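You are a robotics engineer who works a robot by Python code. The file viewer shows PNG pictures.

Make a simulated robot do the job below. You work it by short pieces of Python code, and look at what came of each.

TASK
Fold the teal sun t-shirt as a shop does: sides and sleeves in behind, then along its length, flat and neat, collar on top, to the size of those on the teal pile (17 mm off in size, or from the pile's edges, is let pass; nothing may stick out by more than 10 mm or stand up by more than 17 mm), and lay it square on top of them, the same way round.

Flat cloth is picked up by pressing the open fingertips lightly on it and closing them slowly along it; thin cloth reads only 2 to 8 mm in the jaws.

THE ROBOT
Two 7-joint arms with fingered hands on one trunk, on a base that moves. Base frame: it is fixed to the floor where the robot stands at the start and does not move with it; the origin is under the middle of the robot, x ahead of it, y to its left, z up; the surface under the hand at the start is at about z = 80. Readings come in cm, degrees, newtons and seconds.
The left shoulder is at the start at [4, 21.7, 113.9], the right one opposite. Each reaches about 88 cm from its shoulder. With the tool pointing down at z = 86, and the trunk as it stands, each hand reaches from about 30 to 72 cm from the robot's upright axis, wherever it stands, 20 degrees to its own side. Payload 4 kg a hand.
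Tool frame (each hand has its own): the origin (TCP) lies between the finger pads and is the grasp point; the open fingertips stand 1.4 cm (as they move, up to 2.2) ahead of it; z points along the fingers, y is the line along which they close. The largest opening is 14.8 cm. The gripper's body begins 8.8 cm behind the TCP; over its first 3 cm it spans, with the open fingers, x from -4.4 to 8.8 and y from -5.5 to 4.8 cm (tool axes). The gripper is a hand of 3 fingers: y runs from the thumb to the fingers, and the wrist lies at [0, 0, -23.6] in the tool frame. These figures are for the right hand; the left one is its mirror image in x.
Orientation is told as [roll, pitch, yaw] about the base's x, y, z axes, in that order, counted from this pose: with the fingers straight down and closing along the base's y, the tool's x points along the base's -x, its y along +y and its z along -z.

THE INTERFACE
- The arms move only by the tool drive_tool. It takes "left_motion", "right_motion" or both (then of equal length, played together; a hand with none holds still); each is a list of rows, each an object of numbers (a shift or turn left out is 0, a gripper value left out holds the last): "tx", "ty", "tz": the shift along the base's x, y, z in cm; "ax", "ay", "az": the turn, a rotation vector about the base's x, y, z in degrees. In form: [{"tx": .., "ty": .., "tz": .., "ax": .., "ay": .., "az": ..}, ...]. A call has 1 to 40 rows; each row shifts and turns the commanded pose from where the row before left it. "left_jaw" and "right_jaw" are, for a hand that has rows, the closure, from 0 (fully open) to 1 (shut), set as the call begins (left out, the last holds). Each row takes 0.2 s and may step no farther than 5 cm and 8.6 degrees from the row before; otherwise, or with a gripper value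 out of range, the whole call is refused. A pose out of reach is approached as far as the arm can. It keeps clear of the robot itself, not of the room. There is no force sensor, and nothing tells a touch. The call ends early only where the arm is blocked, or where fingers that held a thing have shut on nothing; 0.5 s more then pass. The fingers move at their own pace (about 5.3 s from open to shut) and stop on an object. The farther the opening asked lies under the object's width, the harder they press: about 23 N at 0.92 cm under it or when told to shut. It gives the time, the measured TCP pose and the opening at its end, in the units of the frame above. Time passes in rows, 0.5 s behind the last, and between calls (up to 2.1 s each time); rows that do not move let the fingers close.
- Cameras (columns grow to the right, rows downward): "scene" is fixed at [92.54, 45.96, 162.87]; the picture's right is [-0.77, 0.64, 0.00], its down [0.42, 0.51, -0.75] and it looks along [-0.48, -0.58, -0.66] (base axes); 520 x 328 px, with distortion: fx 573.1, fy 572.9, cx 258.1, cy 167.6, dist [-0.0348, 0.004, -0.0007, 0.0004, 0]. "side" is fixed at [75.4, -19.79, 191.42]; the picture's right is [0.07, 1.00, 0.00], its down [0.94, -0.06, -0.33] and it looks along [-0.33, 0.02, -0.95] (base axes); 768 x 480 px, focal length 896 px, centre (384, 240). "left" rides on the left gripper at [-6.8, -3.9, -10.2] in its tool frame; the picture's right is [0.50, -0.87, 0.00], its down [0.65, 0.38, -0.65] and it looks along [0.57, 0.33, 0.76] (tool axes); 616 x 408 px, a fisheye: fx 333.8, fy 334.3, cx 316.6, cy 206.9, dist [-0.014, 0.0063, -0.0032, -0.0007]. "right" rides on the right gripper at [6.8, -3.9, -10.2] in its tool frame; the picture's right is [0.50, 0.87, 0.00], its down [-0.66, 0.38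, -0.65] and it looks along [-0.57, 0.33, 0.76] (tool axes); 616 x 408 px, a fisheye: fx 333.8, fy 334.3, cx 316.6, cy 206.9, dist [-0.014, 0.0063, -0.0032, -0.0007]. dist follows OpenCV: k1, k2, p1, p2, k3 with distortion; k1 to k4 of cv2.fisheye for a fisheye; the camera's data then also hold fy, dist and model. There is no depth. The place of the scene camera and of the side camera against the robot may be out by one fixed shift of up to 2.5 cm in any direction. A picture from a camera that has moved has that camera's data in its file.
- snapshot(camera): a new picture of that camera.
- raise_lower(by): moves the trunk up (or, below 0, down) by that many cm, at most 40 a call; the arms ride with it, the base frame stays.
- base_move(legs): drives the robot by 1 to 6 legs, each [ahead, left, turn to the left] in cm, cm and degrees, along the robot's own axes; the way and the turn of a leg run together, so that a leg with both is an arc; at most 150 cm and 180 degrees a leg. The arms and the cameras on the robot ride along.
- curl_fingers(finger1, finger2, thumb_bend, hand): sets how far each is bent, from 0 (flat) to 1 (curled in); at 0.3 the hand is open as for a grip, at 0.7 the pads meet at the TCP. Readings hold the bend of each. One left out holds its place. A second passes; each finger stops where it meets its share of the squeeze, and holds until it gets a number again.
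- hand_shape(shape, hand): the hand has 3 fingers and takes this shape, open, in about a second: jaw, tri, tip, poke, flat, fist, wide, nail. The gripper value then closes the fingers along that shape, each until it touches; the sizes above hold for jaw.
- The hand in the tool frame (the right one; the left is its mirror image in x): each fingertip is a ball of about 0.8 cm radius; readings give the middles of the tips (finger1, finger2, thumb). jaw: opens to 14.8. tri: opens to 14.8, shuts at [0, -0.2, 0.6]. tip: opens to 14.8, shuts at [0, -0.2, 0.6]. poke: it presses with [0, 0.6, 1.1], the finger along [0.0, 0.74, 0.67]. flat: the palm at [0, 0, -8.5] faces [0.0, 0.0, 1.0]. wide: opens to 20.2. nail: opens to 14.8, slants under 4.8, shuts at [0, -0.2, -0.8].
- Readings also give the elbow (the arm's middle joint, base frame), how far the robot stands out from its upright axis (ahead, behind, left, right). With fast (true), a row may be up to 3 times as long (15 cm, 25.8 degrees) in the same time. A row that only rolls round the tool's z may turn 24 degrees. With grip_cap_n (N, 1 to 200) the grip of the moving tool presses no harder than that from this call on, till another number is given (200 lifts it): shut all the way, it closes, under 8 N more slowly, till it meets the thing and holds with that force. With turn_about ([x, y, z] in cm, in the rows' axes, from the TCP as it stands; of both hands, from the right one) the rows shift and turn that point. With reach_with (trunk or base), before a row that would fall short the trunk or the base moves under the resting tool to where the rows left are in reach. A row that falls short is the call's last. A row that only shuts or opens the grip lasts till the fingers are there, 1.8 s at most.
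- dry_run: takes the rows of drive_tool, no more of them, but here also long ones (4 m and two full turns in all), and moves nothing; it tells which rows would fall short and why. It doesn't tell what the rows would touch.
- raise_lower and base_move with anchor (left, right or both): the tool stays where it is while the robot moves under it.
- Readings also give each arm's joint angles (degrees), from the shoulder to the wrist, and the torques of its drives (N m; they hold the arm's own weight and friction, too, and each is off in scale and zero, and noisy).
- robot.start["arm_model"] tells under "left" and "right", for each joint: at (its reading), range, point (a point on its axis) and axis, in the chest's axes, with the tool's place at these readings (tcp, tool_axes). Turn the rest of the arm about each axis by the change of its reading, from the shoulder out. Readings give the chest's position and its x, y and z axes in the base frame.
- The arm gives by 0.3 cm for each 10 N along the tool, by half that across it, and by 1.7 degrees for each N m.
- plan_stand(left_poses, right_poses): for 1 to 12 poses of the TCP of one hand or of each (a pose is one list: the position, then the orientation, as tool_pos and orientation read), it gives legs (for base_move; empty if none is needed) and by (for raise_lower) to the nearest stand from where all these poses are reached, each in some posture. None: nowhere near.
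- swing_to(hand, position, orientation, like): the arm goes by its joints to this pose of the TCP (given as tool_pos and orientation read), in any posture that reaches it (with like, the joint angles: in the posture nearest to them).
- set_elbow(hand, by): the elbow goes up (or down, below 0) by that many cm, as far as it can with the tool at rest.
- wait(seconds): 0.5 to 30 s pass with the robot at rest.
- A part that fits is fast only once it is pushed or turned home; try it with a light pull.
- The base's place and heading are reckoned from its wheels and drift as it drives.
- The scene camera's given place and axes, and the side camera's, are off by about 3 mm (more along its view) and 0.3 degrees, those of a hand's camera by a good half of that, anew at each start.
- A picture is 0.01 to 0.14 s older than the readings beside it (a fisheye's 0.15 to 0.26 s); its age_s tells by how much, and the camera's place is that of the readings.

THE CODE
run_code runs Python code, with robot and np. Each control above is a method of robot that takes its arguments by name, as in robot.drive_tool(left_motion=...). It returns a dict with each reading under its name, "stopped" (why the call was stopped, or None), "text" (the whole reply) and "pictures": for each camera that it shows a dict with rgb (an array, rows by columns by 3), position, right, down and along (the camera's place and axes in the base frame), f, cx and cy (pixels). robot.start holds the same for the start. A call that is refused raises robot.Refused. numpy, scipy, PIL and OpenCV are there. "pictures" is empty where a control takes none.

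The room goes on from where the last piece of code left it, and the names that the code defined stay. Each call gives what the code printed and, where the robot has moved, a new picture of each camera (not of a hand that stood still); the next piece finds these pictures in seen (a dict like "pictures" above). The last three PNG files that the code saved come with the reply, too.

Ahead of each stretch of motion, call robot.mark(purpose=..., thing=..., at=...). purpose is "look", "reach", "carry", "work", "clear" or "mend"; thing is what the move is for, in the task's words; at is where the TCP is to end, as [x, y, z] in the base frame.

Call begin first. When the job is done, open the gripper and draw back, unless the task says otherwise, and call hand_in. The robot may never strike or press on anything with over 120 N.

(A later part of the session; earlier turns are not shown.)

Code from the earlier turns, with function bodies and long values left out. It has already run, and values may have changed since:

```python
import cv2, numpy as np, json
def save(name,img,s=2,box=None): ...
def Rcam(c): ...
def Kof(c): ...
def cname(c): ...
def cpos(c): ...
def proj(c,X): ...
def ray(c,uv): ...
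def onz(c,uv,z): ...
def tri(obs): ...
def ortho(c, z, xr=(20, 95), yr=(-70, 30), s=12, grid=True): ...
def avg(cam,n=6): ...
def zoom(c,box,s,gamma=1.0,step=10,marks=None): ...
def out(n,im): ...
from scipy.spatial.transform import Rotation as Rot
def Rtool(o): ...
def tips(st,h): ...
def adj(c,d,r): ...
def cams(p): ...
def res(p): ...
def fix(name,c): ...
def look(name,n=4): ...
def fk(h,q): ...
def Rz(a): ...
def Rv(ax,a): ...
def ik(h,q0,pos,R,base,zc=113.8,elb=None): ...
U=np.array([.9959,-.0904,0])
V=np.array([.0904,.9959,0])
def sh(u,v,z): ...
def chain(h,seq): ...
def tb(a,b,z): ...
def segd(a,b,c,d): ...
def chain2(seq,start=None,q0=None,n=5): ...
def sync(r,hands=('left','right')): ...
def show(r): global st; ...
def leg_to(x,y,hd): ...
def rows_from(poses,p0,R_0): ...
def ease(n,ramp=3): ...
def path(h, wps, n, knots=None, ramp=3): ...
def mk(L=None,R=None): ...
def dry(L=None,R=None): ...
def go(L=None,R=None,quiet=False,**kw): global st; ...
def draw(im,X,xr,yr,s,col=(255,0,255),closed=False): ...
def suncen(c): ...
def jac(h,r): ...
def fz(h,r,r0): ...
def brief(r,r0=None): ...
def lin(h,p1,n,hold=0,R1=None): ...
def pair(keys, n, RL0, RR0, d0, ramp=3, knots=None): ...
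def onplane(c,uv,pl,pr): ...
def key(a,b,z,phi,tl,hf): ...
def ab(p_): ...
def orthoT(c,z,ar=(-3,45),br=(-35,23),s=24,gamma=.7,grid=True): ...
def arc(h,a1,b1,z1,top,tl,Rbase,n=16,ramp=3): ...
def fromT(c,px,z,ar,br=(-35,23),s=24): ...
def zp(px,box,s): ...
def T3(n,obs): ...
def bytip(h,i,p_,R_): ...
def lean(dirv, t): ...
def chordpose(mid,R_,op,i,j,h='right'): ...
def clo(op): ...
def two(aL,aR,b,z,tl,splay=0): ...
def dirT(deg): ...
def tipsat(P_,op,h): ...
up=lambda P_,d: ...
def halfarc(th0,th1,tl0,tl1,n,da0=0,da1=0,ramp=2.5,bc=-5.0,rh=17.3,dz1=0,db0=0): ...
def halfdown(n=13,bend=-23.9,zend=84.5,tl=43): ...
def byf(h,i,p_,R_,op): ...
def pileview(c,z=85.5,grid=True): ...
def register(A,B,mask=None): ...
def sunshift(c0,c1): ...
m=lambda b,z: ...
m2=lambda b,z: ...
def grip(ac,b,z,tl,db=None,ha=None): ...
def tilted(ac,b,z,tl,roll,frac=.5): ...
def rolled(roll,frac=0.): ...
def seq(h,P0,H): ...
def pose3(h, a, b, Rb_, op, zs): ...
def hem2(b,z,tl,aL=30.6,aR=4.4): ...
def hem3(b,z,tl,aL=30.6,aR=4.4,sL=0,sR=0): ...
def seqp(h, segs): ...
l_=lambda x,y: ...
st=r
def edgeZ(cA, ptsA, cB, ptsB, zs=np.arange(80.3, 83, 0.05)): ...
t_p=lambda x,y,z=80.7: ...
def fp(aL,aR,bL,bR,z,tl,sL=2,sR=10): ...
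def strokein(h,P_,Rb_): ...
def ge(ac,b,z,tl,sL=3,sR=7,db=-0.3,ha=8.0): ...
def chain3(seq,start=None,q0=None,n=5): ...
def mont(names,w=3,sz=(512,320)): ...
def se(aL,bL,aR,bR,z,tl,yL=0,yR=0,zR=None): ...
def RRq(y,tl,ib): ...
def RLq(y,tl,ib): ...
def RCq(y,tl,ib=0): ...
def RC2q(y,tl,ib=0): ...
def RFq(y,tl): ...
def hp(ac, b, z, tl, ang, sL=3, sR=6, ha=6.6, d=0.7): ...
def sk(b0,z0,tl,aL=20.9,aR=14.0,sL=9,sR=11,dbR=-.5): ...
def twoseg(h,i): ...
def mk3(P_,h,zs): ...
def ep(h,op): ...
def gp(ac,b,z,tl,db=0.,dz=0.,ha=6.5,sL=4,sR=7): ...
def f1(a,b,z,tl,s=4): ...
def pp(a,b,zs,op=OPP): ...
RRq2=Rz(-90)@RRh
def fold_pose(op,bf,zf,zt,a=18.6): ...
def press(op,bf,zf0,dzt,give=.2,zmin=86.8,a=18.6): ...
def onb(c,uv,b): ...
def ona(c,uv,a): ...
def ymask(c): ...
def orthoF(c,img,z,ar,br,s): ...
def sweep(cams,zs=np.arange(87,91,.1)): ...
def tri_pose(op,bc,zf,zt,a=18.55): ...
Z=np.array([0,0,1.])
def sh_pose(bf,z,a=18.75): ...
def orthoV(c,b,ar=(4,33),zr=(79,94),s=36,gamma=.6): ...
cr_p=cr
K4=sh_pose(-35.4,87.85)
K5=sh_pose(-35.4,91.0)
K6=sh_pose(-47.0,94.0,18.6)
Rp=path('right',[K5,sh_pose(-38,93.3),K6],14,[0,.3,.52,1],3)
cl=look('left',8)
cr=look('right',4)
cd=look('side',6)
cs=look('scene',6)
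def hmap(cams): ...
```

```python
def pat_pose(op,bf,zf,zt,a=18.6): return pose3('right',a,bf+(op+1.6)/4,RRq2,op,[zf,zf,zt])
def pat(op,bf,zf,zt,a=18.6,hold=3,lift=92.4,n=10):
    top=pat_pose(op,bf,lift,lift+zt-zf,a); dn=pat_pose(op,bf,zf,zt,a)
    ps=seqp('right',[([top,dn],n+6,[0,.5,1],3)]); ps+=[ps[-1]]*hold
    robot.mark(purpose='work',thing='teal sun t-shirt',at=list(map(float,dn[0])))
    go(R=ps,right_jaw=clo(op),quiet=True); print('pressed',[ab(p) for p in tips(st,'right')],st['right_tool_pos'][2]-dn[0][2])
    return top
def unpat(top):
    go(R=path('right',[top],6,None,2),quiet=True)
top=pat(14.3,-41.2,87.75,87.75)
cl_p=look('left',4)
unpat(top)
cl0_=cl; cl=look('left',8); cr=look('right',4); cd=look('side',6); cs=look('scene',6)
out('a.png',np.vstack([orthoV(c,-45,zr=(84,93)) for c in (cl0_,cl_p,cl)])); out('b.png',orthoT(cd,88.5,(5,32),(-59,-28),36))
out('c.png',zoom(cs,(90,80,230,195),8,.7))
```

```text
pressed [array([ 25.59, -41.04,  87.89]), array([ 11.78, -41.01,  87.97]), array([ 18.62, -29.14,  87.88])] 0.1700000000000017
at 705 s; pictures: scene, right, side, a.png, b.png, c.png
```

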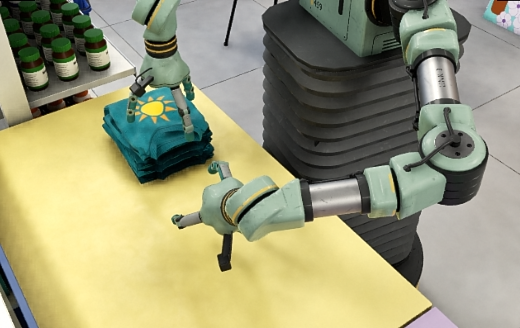

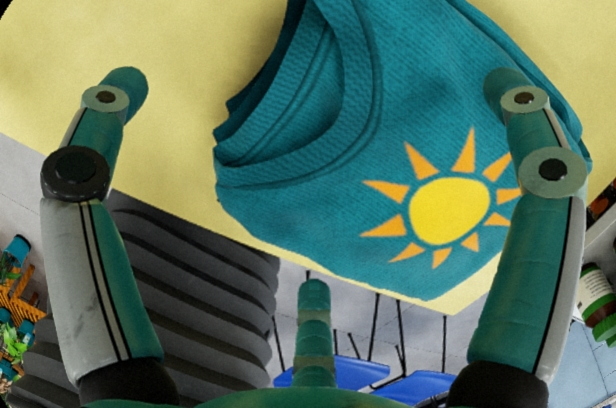

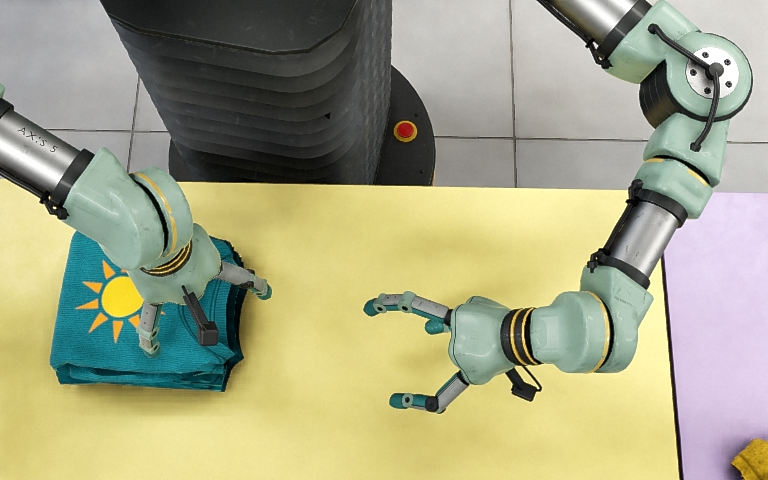

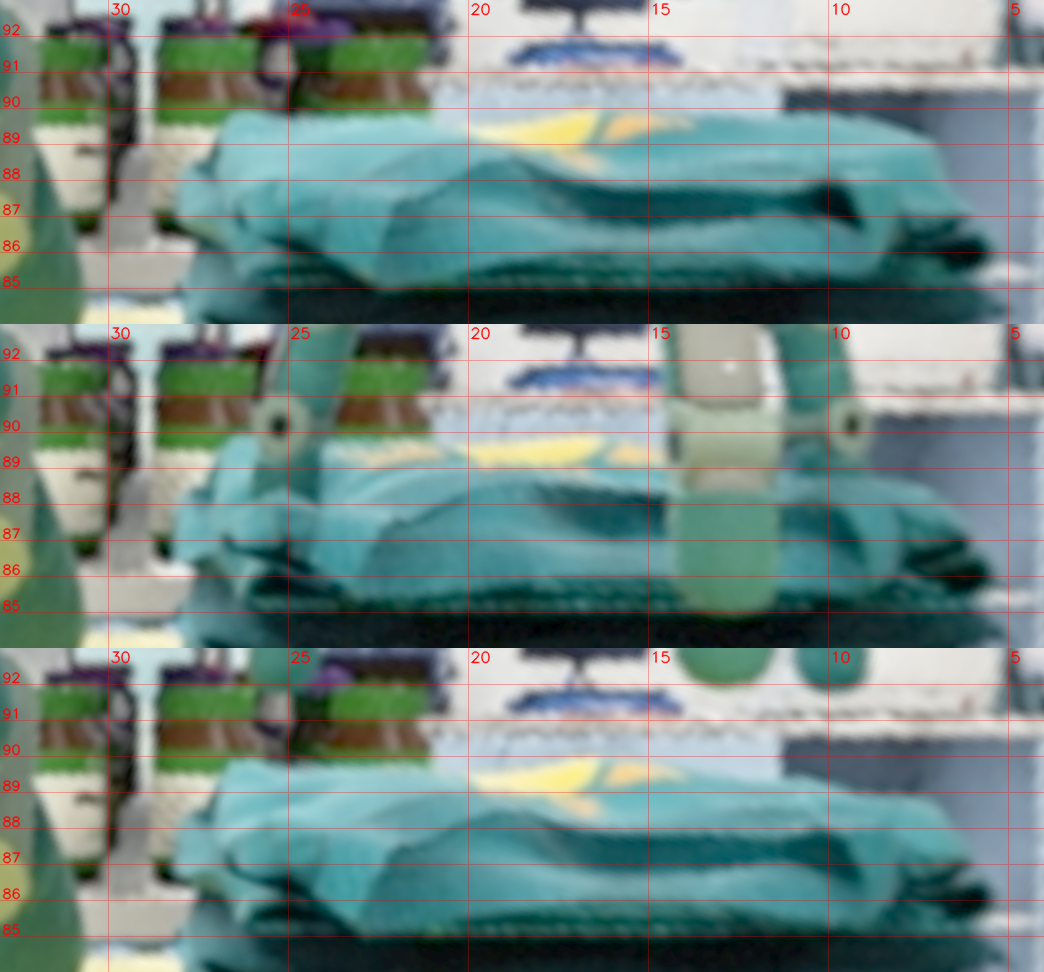

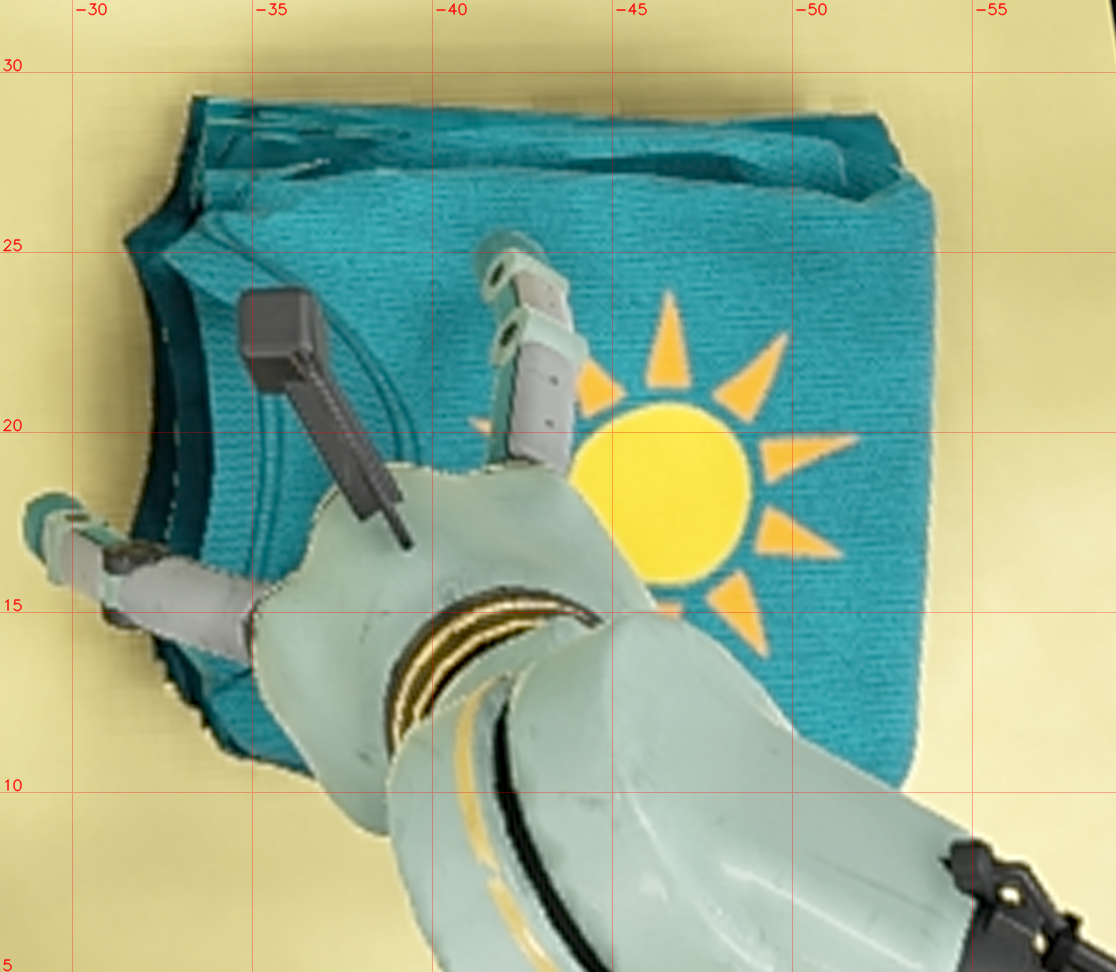

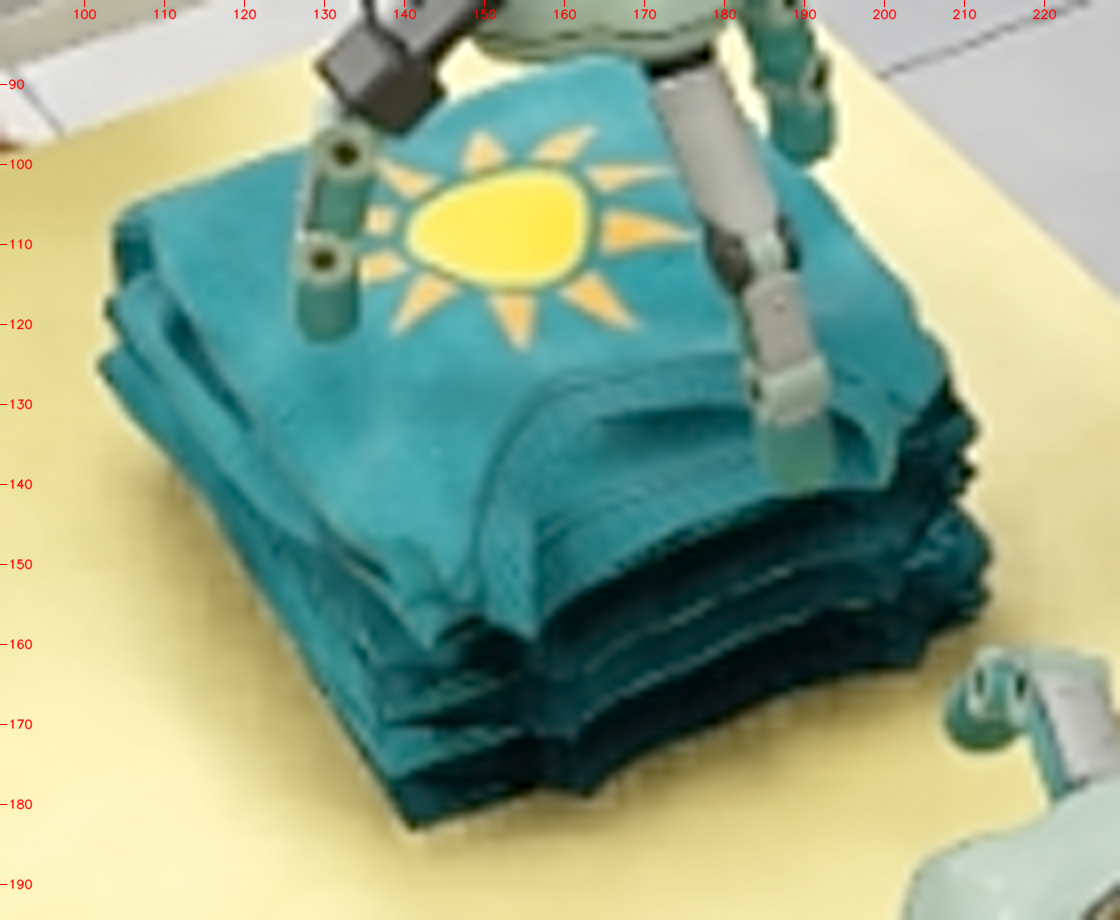

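```python
top=pat(10.2,-49.3,87.8,88.0,a=20.55)
cl_p=look('left',4)
unpat(top)
cl0_=cl; cl=look('left',8); cr=look('right',4); cd=look('side',6); cs=look('scene',6)
out('a.png',np.vstack([orthoV(c,-47,zr=(84,93)) for c in (cl0_,cl_p,cl)])); out('b.png',orthoT(cd,88.5,(5,32),(-59,-28),36))
out('c.png',zoom(cs,(90,80,230,195),8,.7))
```

```text
pressed [array([ 25.6 , -49.04,  88.14]), array([ 15.57, -49.06,  88.15]), array([ 20.56, -40.15,  88.41])] 0.3434865655768533
at 712 s; pictures: scene, right, side, a.png, b.png, c.png
```

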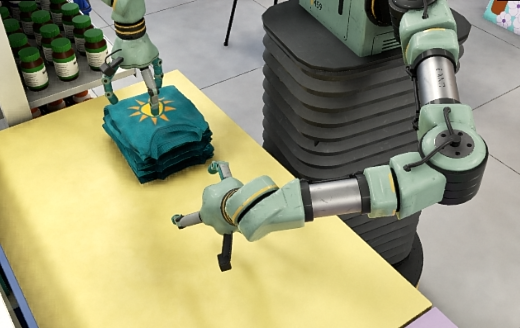

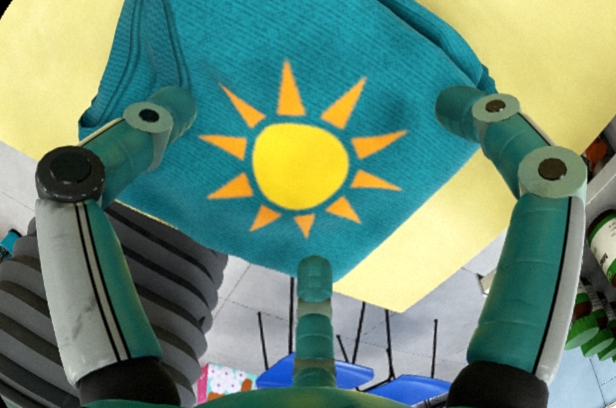

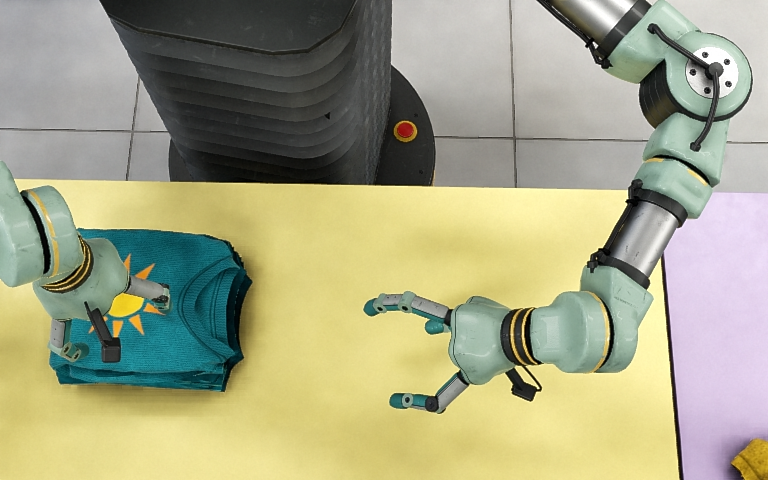

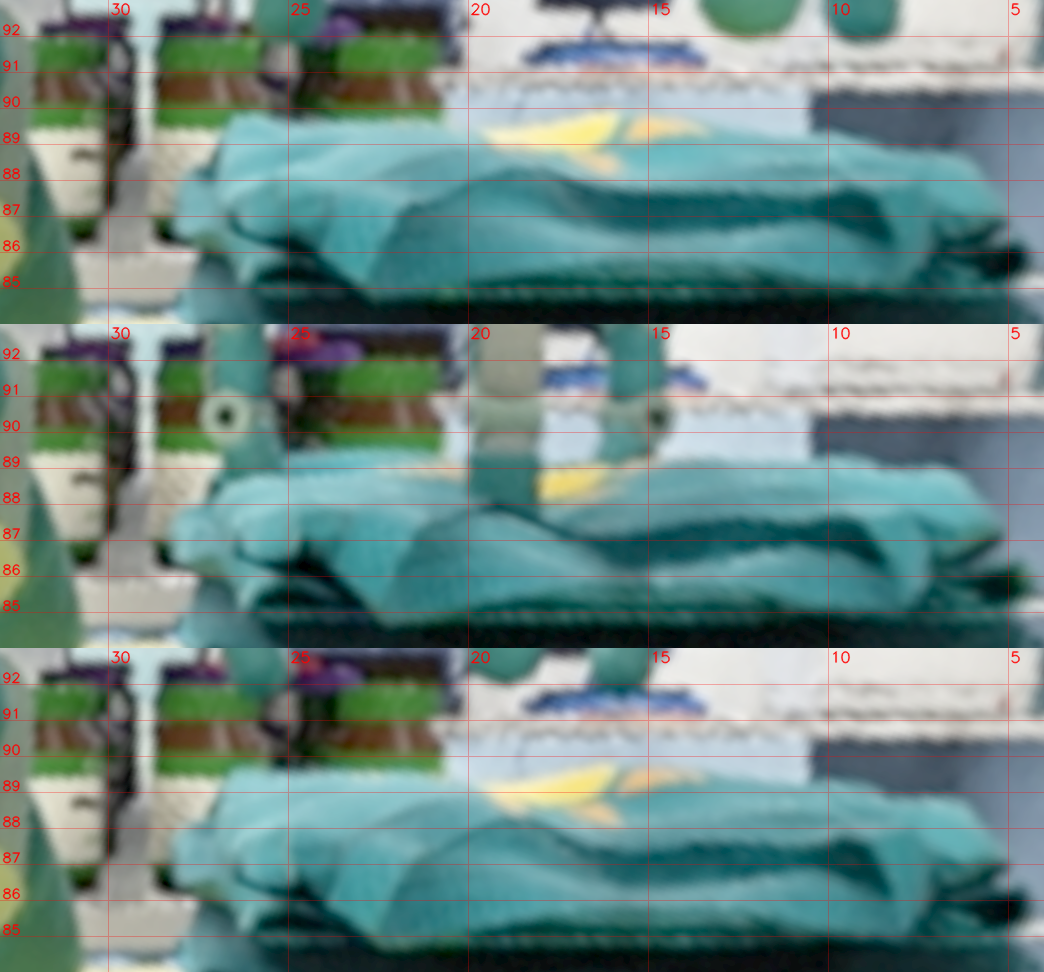

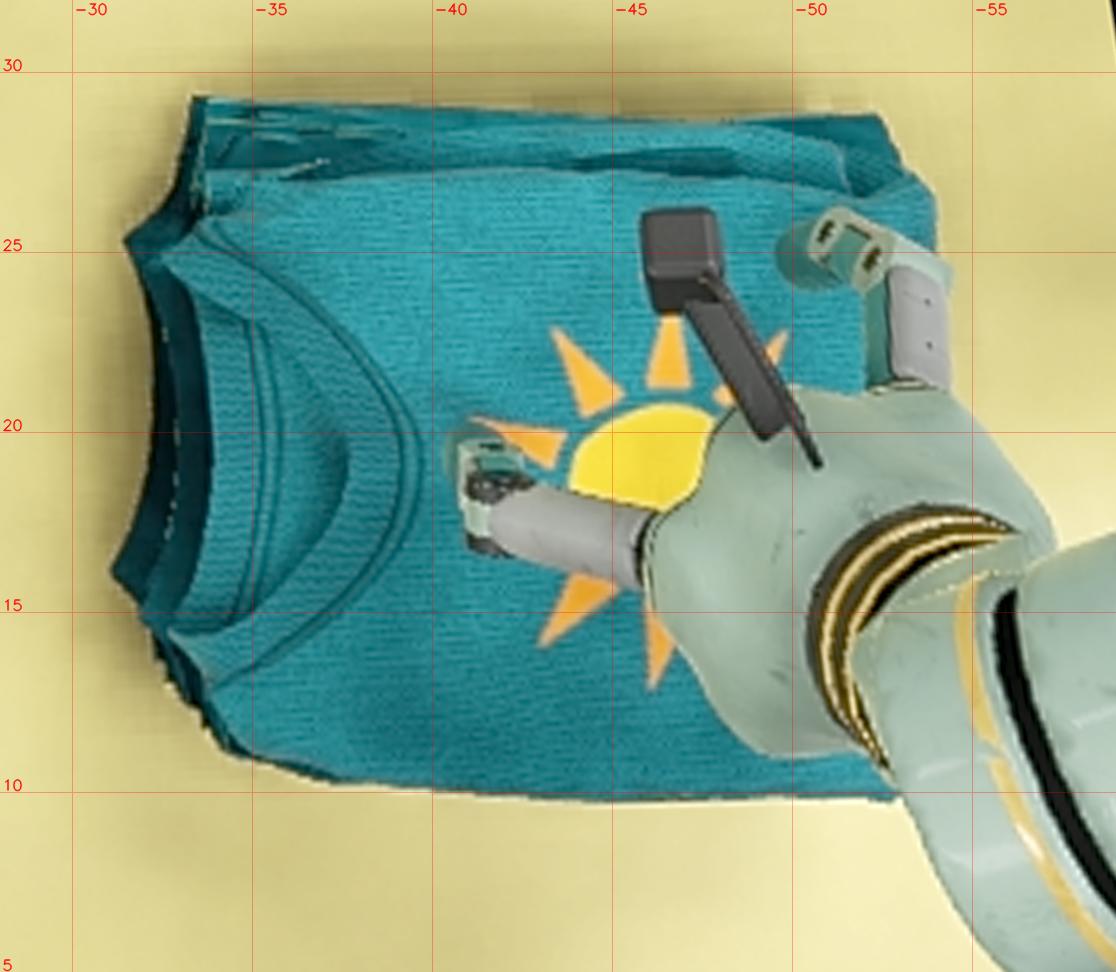

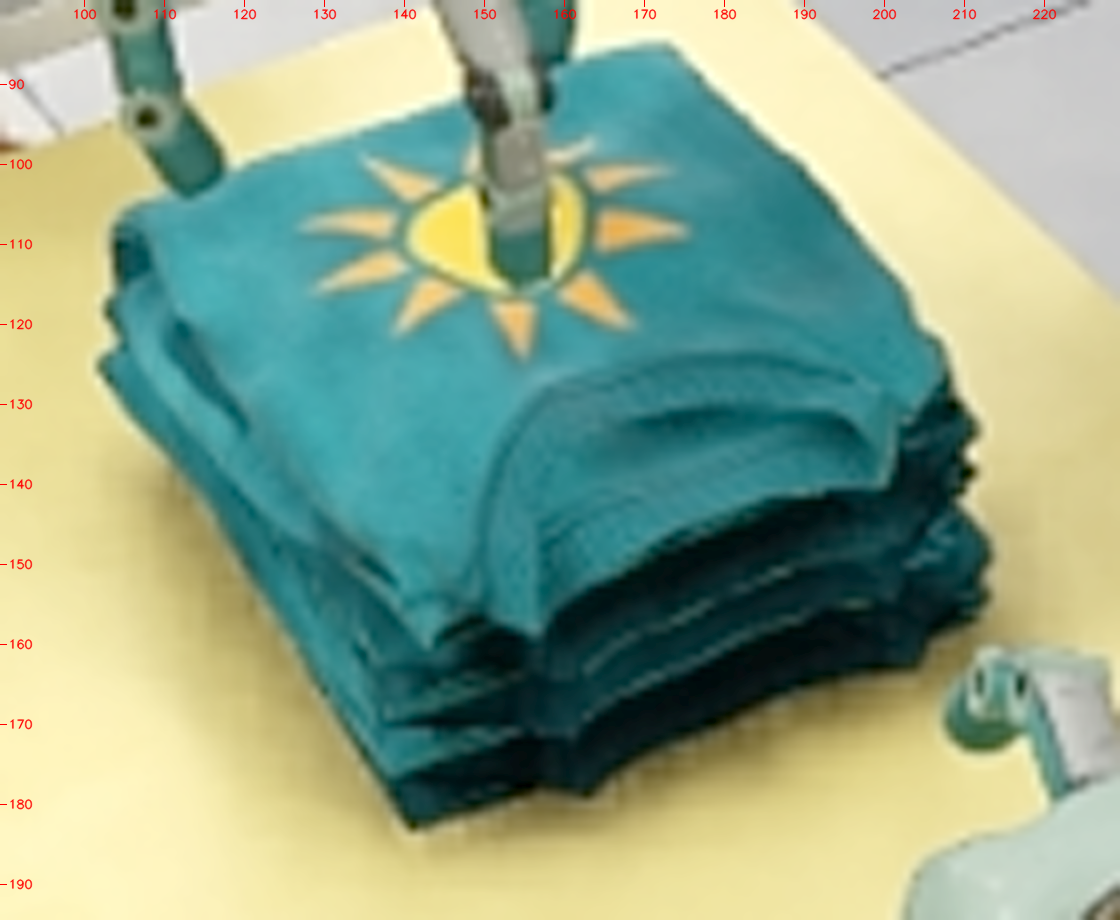

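```python
def orthoS(c,z): return orthoT(c,z,(8,30),(-56,-36),28)
out('a.png',np.hstack([orthoS(cr,89.0),orthoS(cs,89.0)]))
out('b.png',zoom(cl,(270,120,440,230),7,.6))
def prof(c,b):
    # silhouette height from the left camera, against the first picture's clean background
    return None
print(ab(cpos(cr)),ab(cpos(cl)))
```

```text
[ 27.15 -42.61 103.28] [28.53 -0.85 91.43]
at 712 s; pictures: a.png, b.png
```

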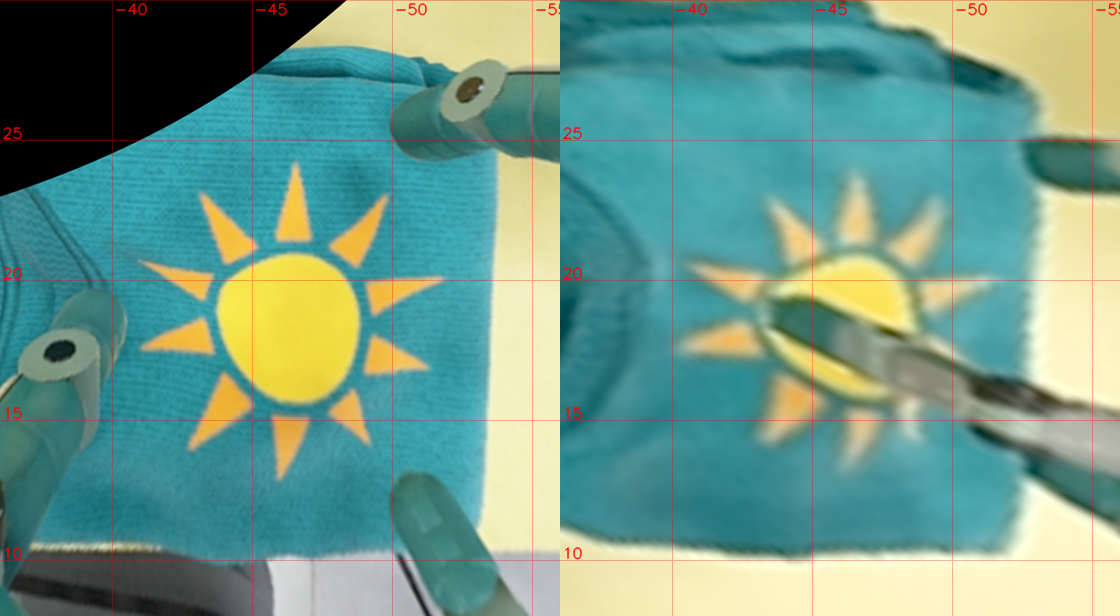

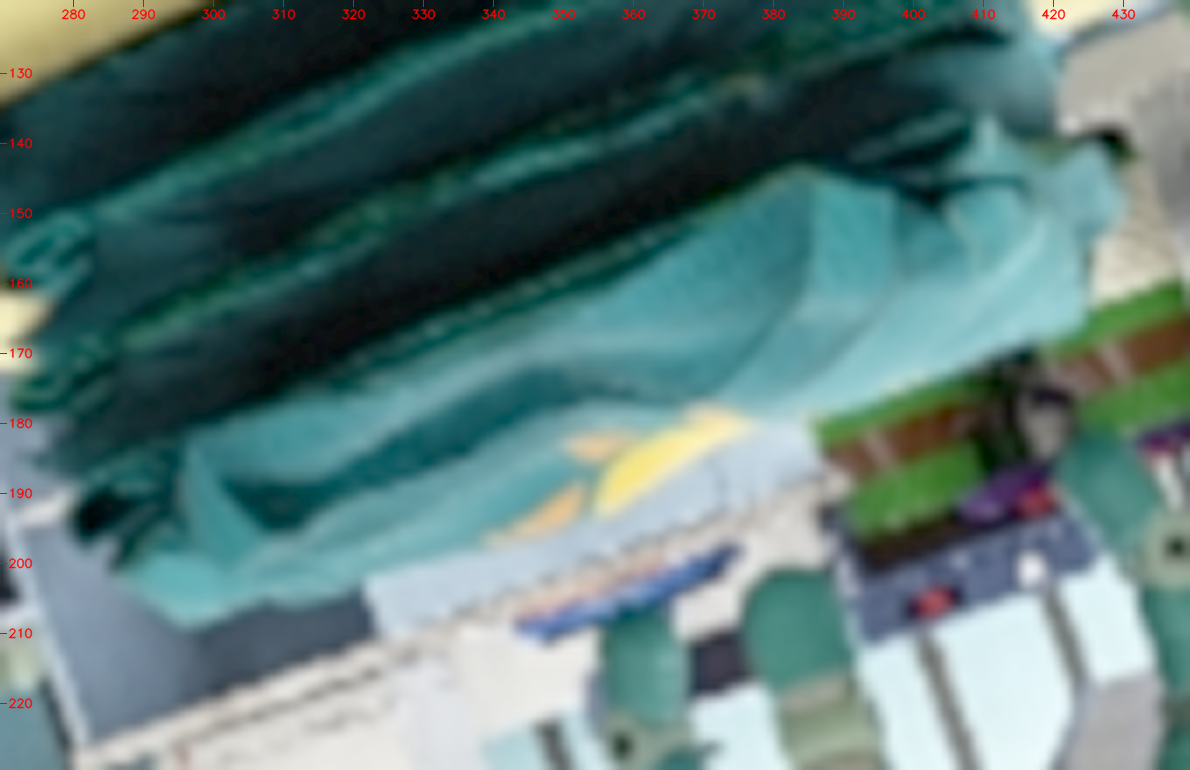

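```python
top=pat(8.3,-45.6,87.8,88.3,a=20.0,hold=8,n=7)
cl_p=look('left',4)
unpat(top)
cl0_=cl; cl=look('left',8); cr=look('right',4); cd=look('side',6); cs=look('scene',6)
out('a.png',np.vstack([orthoV(c,-47,zr=(84,93)) for c in (cl0_,cl_p,cl)])); out('b.png',orthoT(cd,88.5,(5,32),(-59,-28),36))
out('c.png',zoom(cs,(90,80,230,195),8,.7))
```

```text
pressed [array([ 24.22, -45.4 ,  88.17]), array([ 15.68, -45.48,  88.22]), array([ 19.96, -37.91,  88.62])] 0.34469528370547664
at 718 s; pictures: scene, right, side, a.png, b.png, c.png
```

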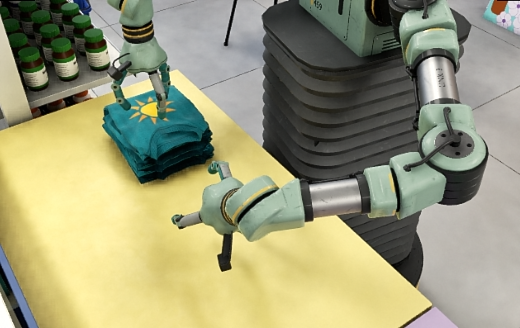

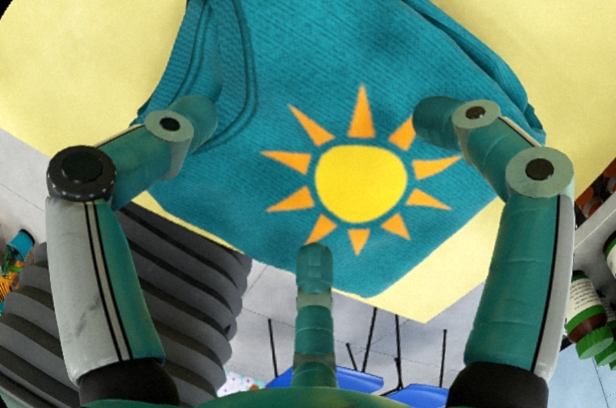

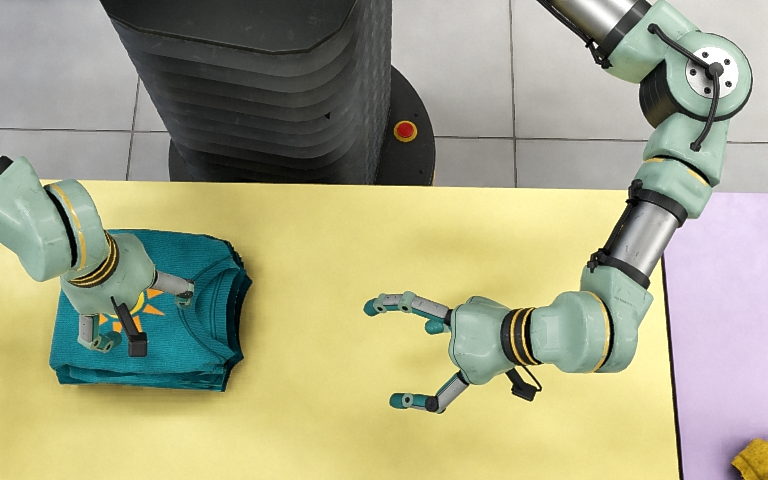

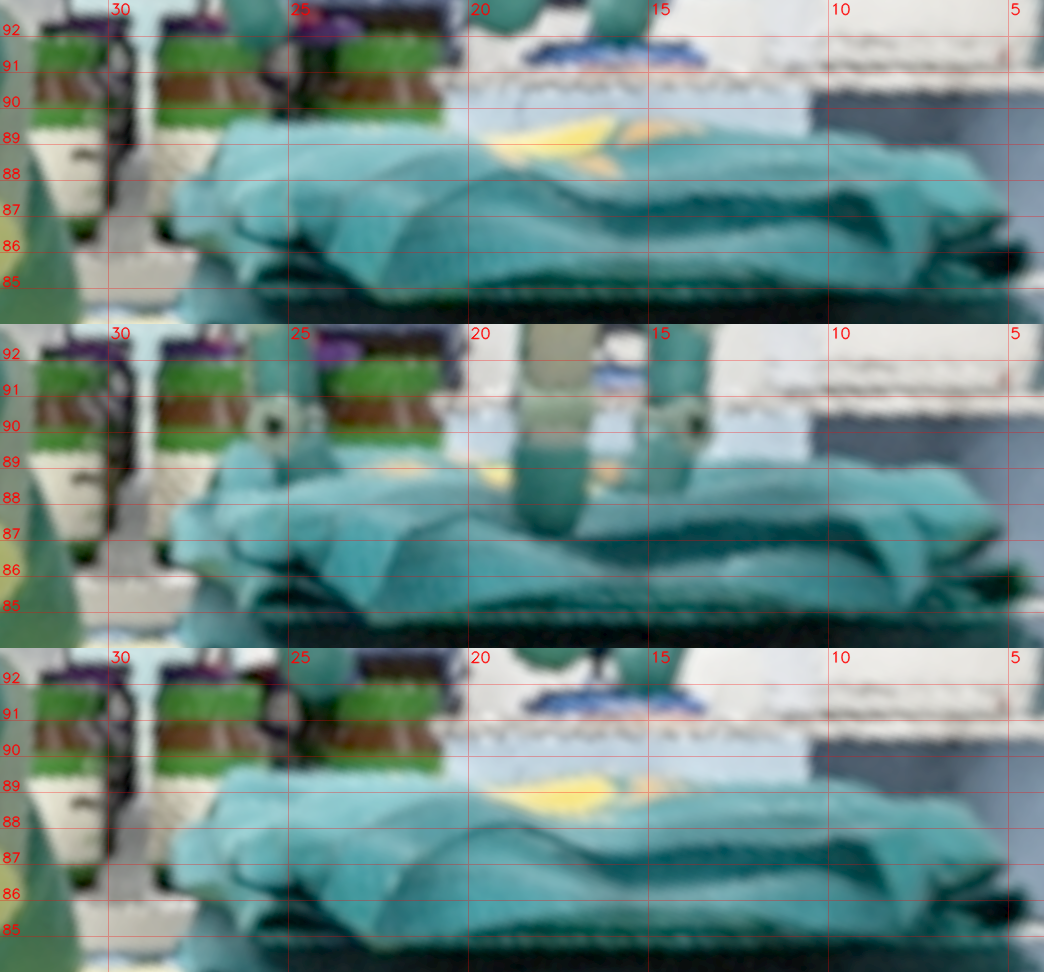

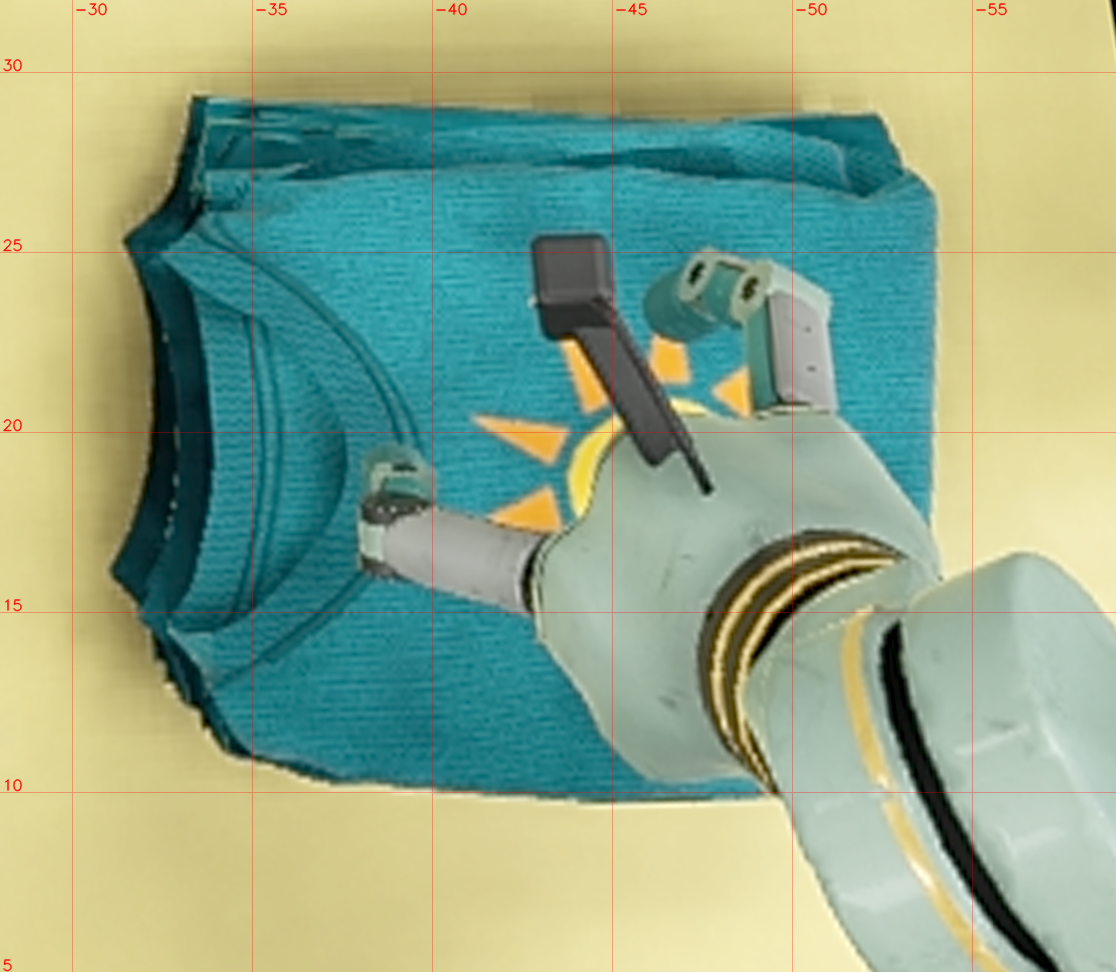

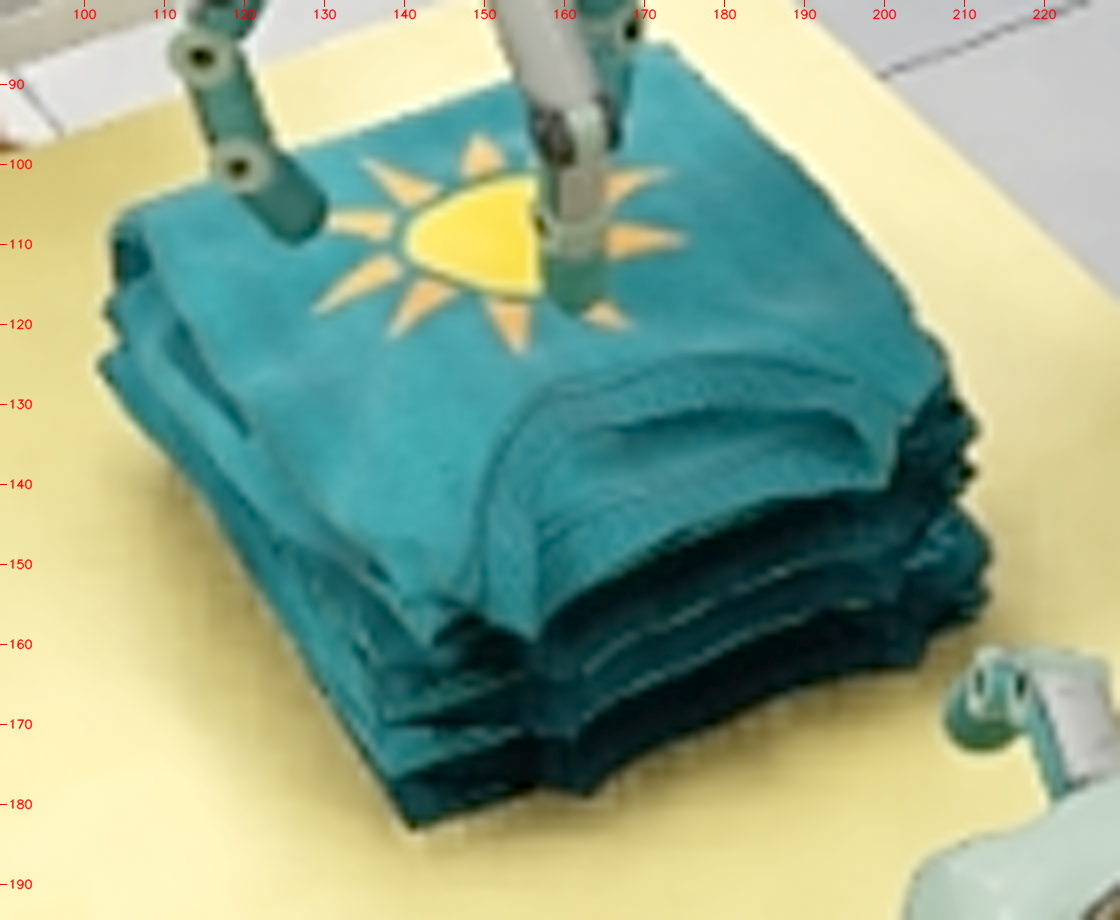

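```python
OPT=14.0
def side_R(tv,tu): return Rot.from_rotvec(np.radians(tv)*V).as_matrix()@Rot.from_rotvec(np.radians(tu)*U).as_matrix()@RRq2
RF=side_R(16,6)
def farp(a,b,z): return byf('right',0,tb(a,b,z),RF,OPT)
print(tipsat(farp(28.2,-47.5,87.3),OPT,'right'), ab(farp(28.2,-47.5,87.3)[0]-23.6*RF[:,2]))
F1=farp(29.7,-47.5,91.5); F2=farp(29.7,-47.5,87.3); F3=farp(28.25,-47.5,87.3)
Rp=seqp('right',[([F1,F2],16,[0,.62,1],3),([F3],6,None,2)])
for i in range(0,22,2): print(i,tipsat(Rp[i],OPT,'right').round(1).tolist())
dry(R=Rp)
```

```text
[[ 28.2  -47.5   87.3 ]
 [ 15.21 -47.5   91.02]
 [ 22.05 -35.86  90.34]] [ 28.45 -46.15 112.69]
0 [[26.9, -47.0, 92.3], [13.4, -47.0, 92.4], [20.2, -35.4, 93.2]]
2 [[27.8, -47.2, 92.5], [14.3, -47.2, 93.2], [21.1, -35.5, 93.7]]
4 [[28.8, -47.3, 92.4], [15.4, -47.3, 94.0], [22.2, -35.7, 94.2]]
6 [[29.5, -47.5, 92.1], [16.2, -47.4, 94.6], [23.1, -35.8, 94.4]]
8 [[29.7, -47.5, 91.6], [16.7, -47.5, 95.1], [23.5, -35.9, 94.5]]
10 [[29.7, -47.5, 91.1], [16.7, -47.5, 94.8], [23.5, -35.9, 94.1]]
12 [[29.7, -47.5, 89.3], [16.7, -47.5, 93.0], [23.5, -35.9, 92.3]]
14 [[29.7, -47.5, 87.6], [16.7, -47.5, 91.3], [23.5, -35.9, 90.6]]
16 [[29.6, -47.5, 87.3], [16.6, -47.5, 91.0], [23.4, -35.9, 90.3]]
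18 [[29.0, -47.5, 87.3], [16.0, -47.5, 91.0], [22.8, -35.9, 90.3]]
20 [[28.4, -47.5, 87.3], [15.4, -47.5, 91.0], [22.2, -35.9, 90.3]]
every row is in reach
right fingertips at the last pose, as now bent (base frame): [[51.0, -48.1, 88.3], [42.7, -47.4, 90.6], [47.8, -40.3, 90.2]]
at 718 s; pictures: scene, side
```

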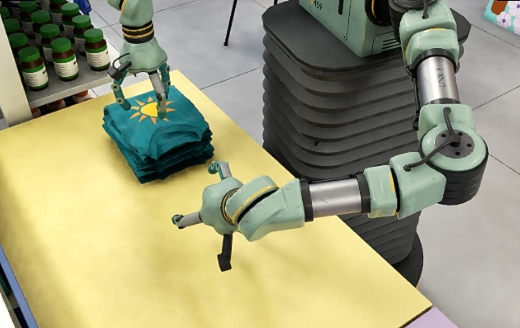

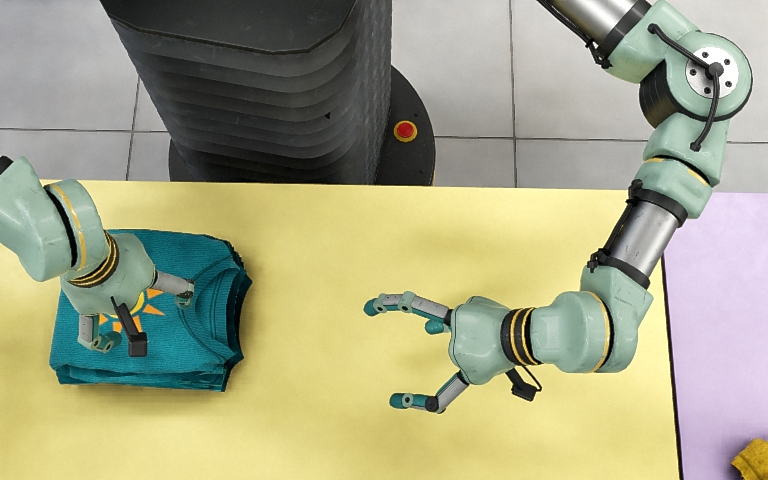

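```python
Rp=seqp('right',[([F1,F2],18,[0,.64,1],3)])
robot.mark(purpose='reach',thing='teal sun t-shirt',at=list(map(float,F2[0])))
go(R=Rp,right_jaw=clo(OPT),quiet=True); print([ab(p) for p in tips(st,'right')],st['right_opening'])
cl0_=cl; cl=look('left',8); cr=look('right',4); cd=look('side',6); cs=look('scene',6)
out('a.png',orthoV(cl,-47.3,ar=(20,33),zr=(83,93),s=70)); out('b.png',orthoT(cd,87.3,(5,32),(-59,-28),36))
```

```text
[array([ 29.61, -47.38,  87.5 ]), array([ 16.72, -47.38,  91.19]), array([ 23.56, -35.71,  90.43])] 14.06
at 722 s; pictures: scene, right, side, a.png, b.png
```

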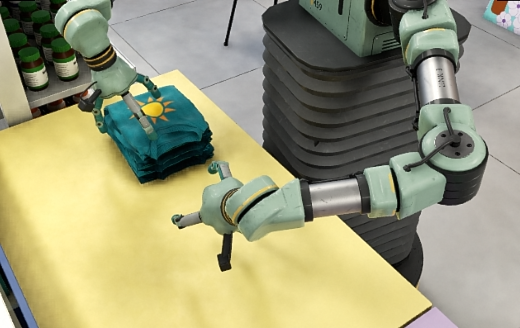

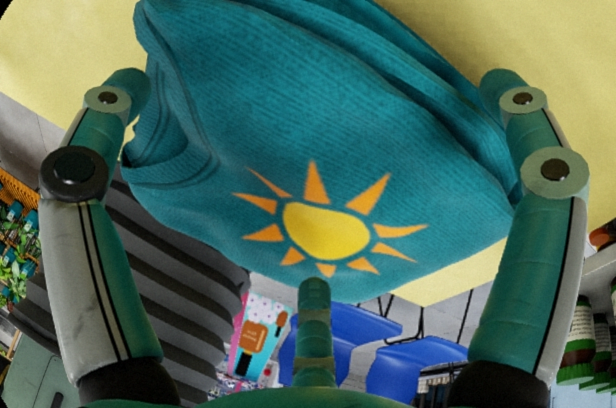

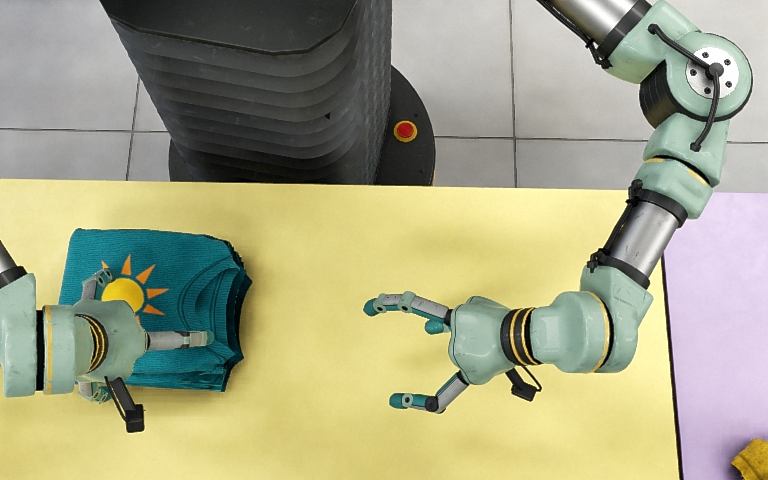

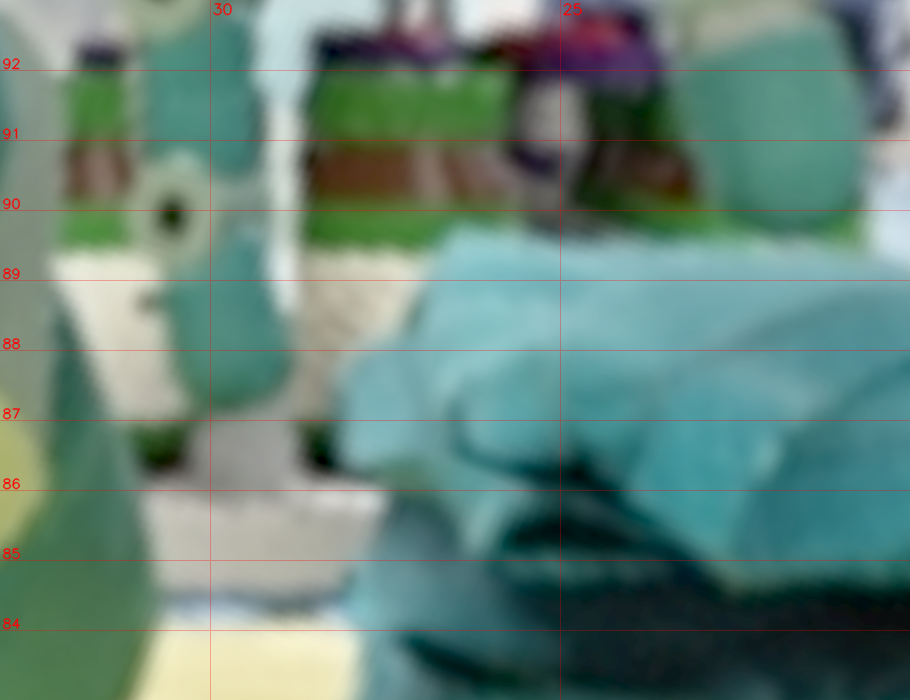

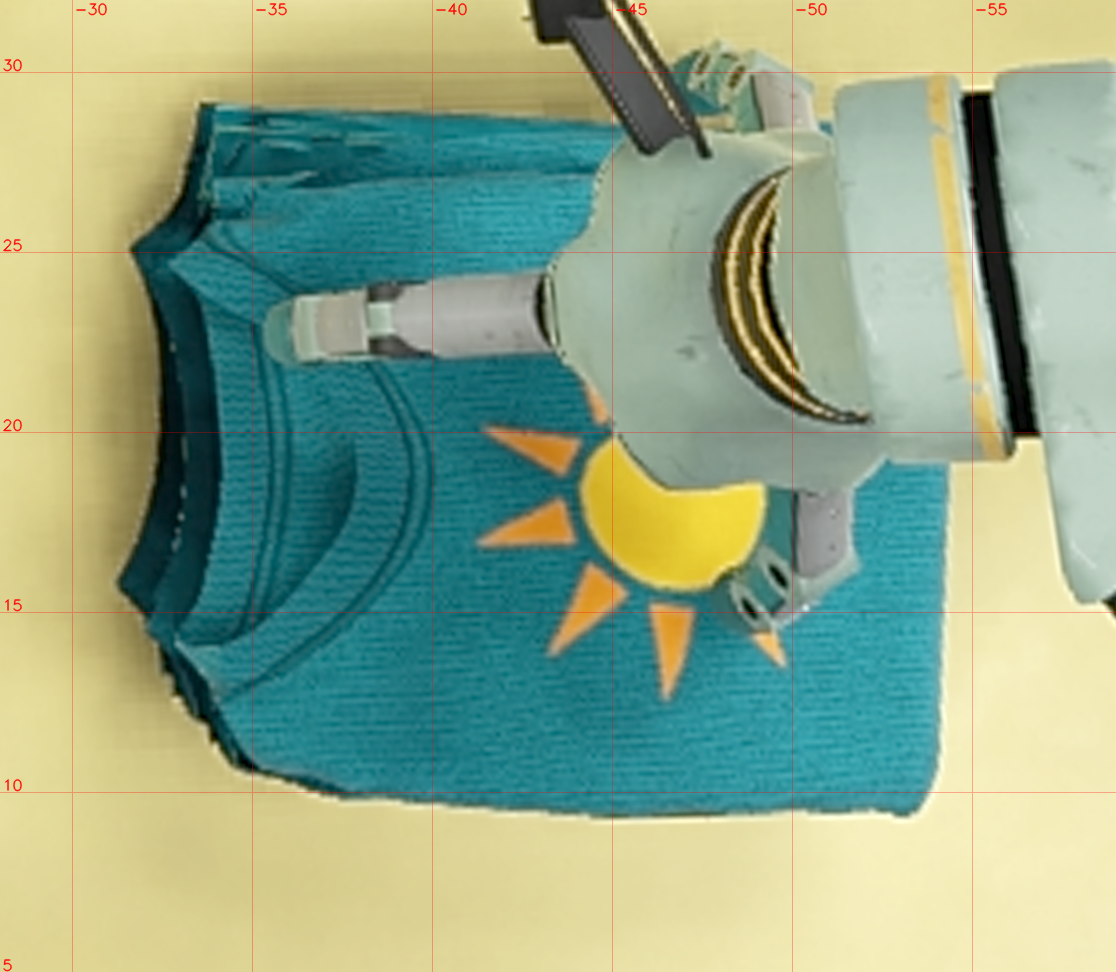

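```python
F3=farp(28.25,-47.5,87.05)
Rp=path('right',[farp(29.3,-47.5,87.05),F3],7,[0,.3,1],2)
robot.mark(purpose='work',thing='teal sun t-shirt',at=list(map(float,F3[0])))
go(R=Rp,quiet=True); print([ab(p) for p in tips(st,'right')],st['right_opening'])
cl1=look('left',8); cr=look('right',4); cd=look('side',6); cs=look('scene',6)
out('a.png',np.hstack([orthoV(c,-47.3,ar=(22,33),zr=(83,93),s=55) for c in (cl,cl1)])); out('b.png',zoom(cs,(90,80,230,195),8,.7))
```

```text
[array([ 28.35, -47.27,  87.27]), array([ 15.31, -47.38,  90.9 ]), array([ 22.15, -35.71,  90.15])] 14.06
at 723 s; pictures: scene, right, side, a.png, b.png
```

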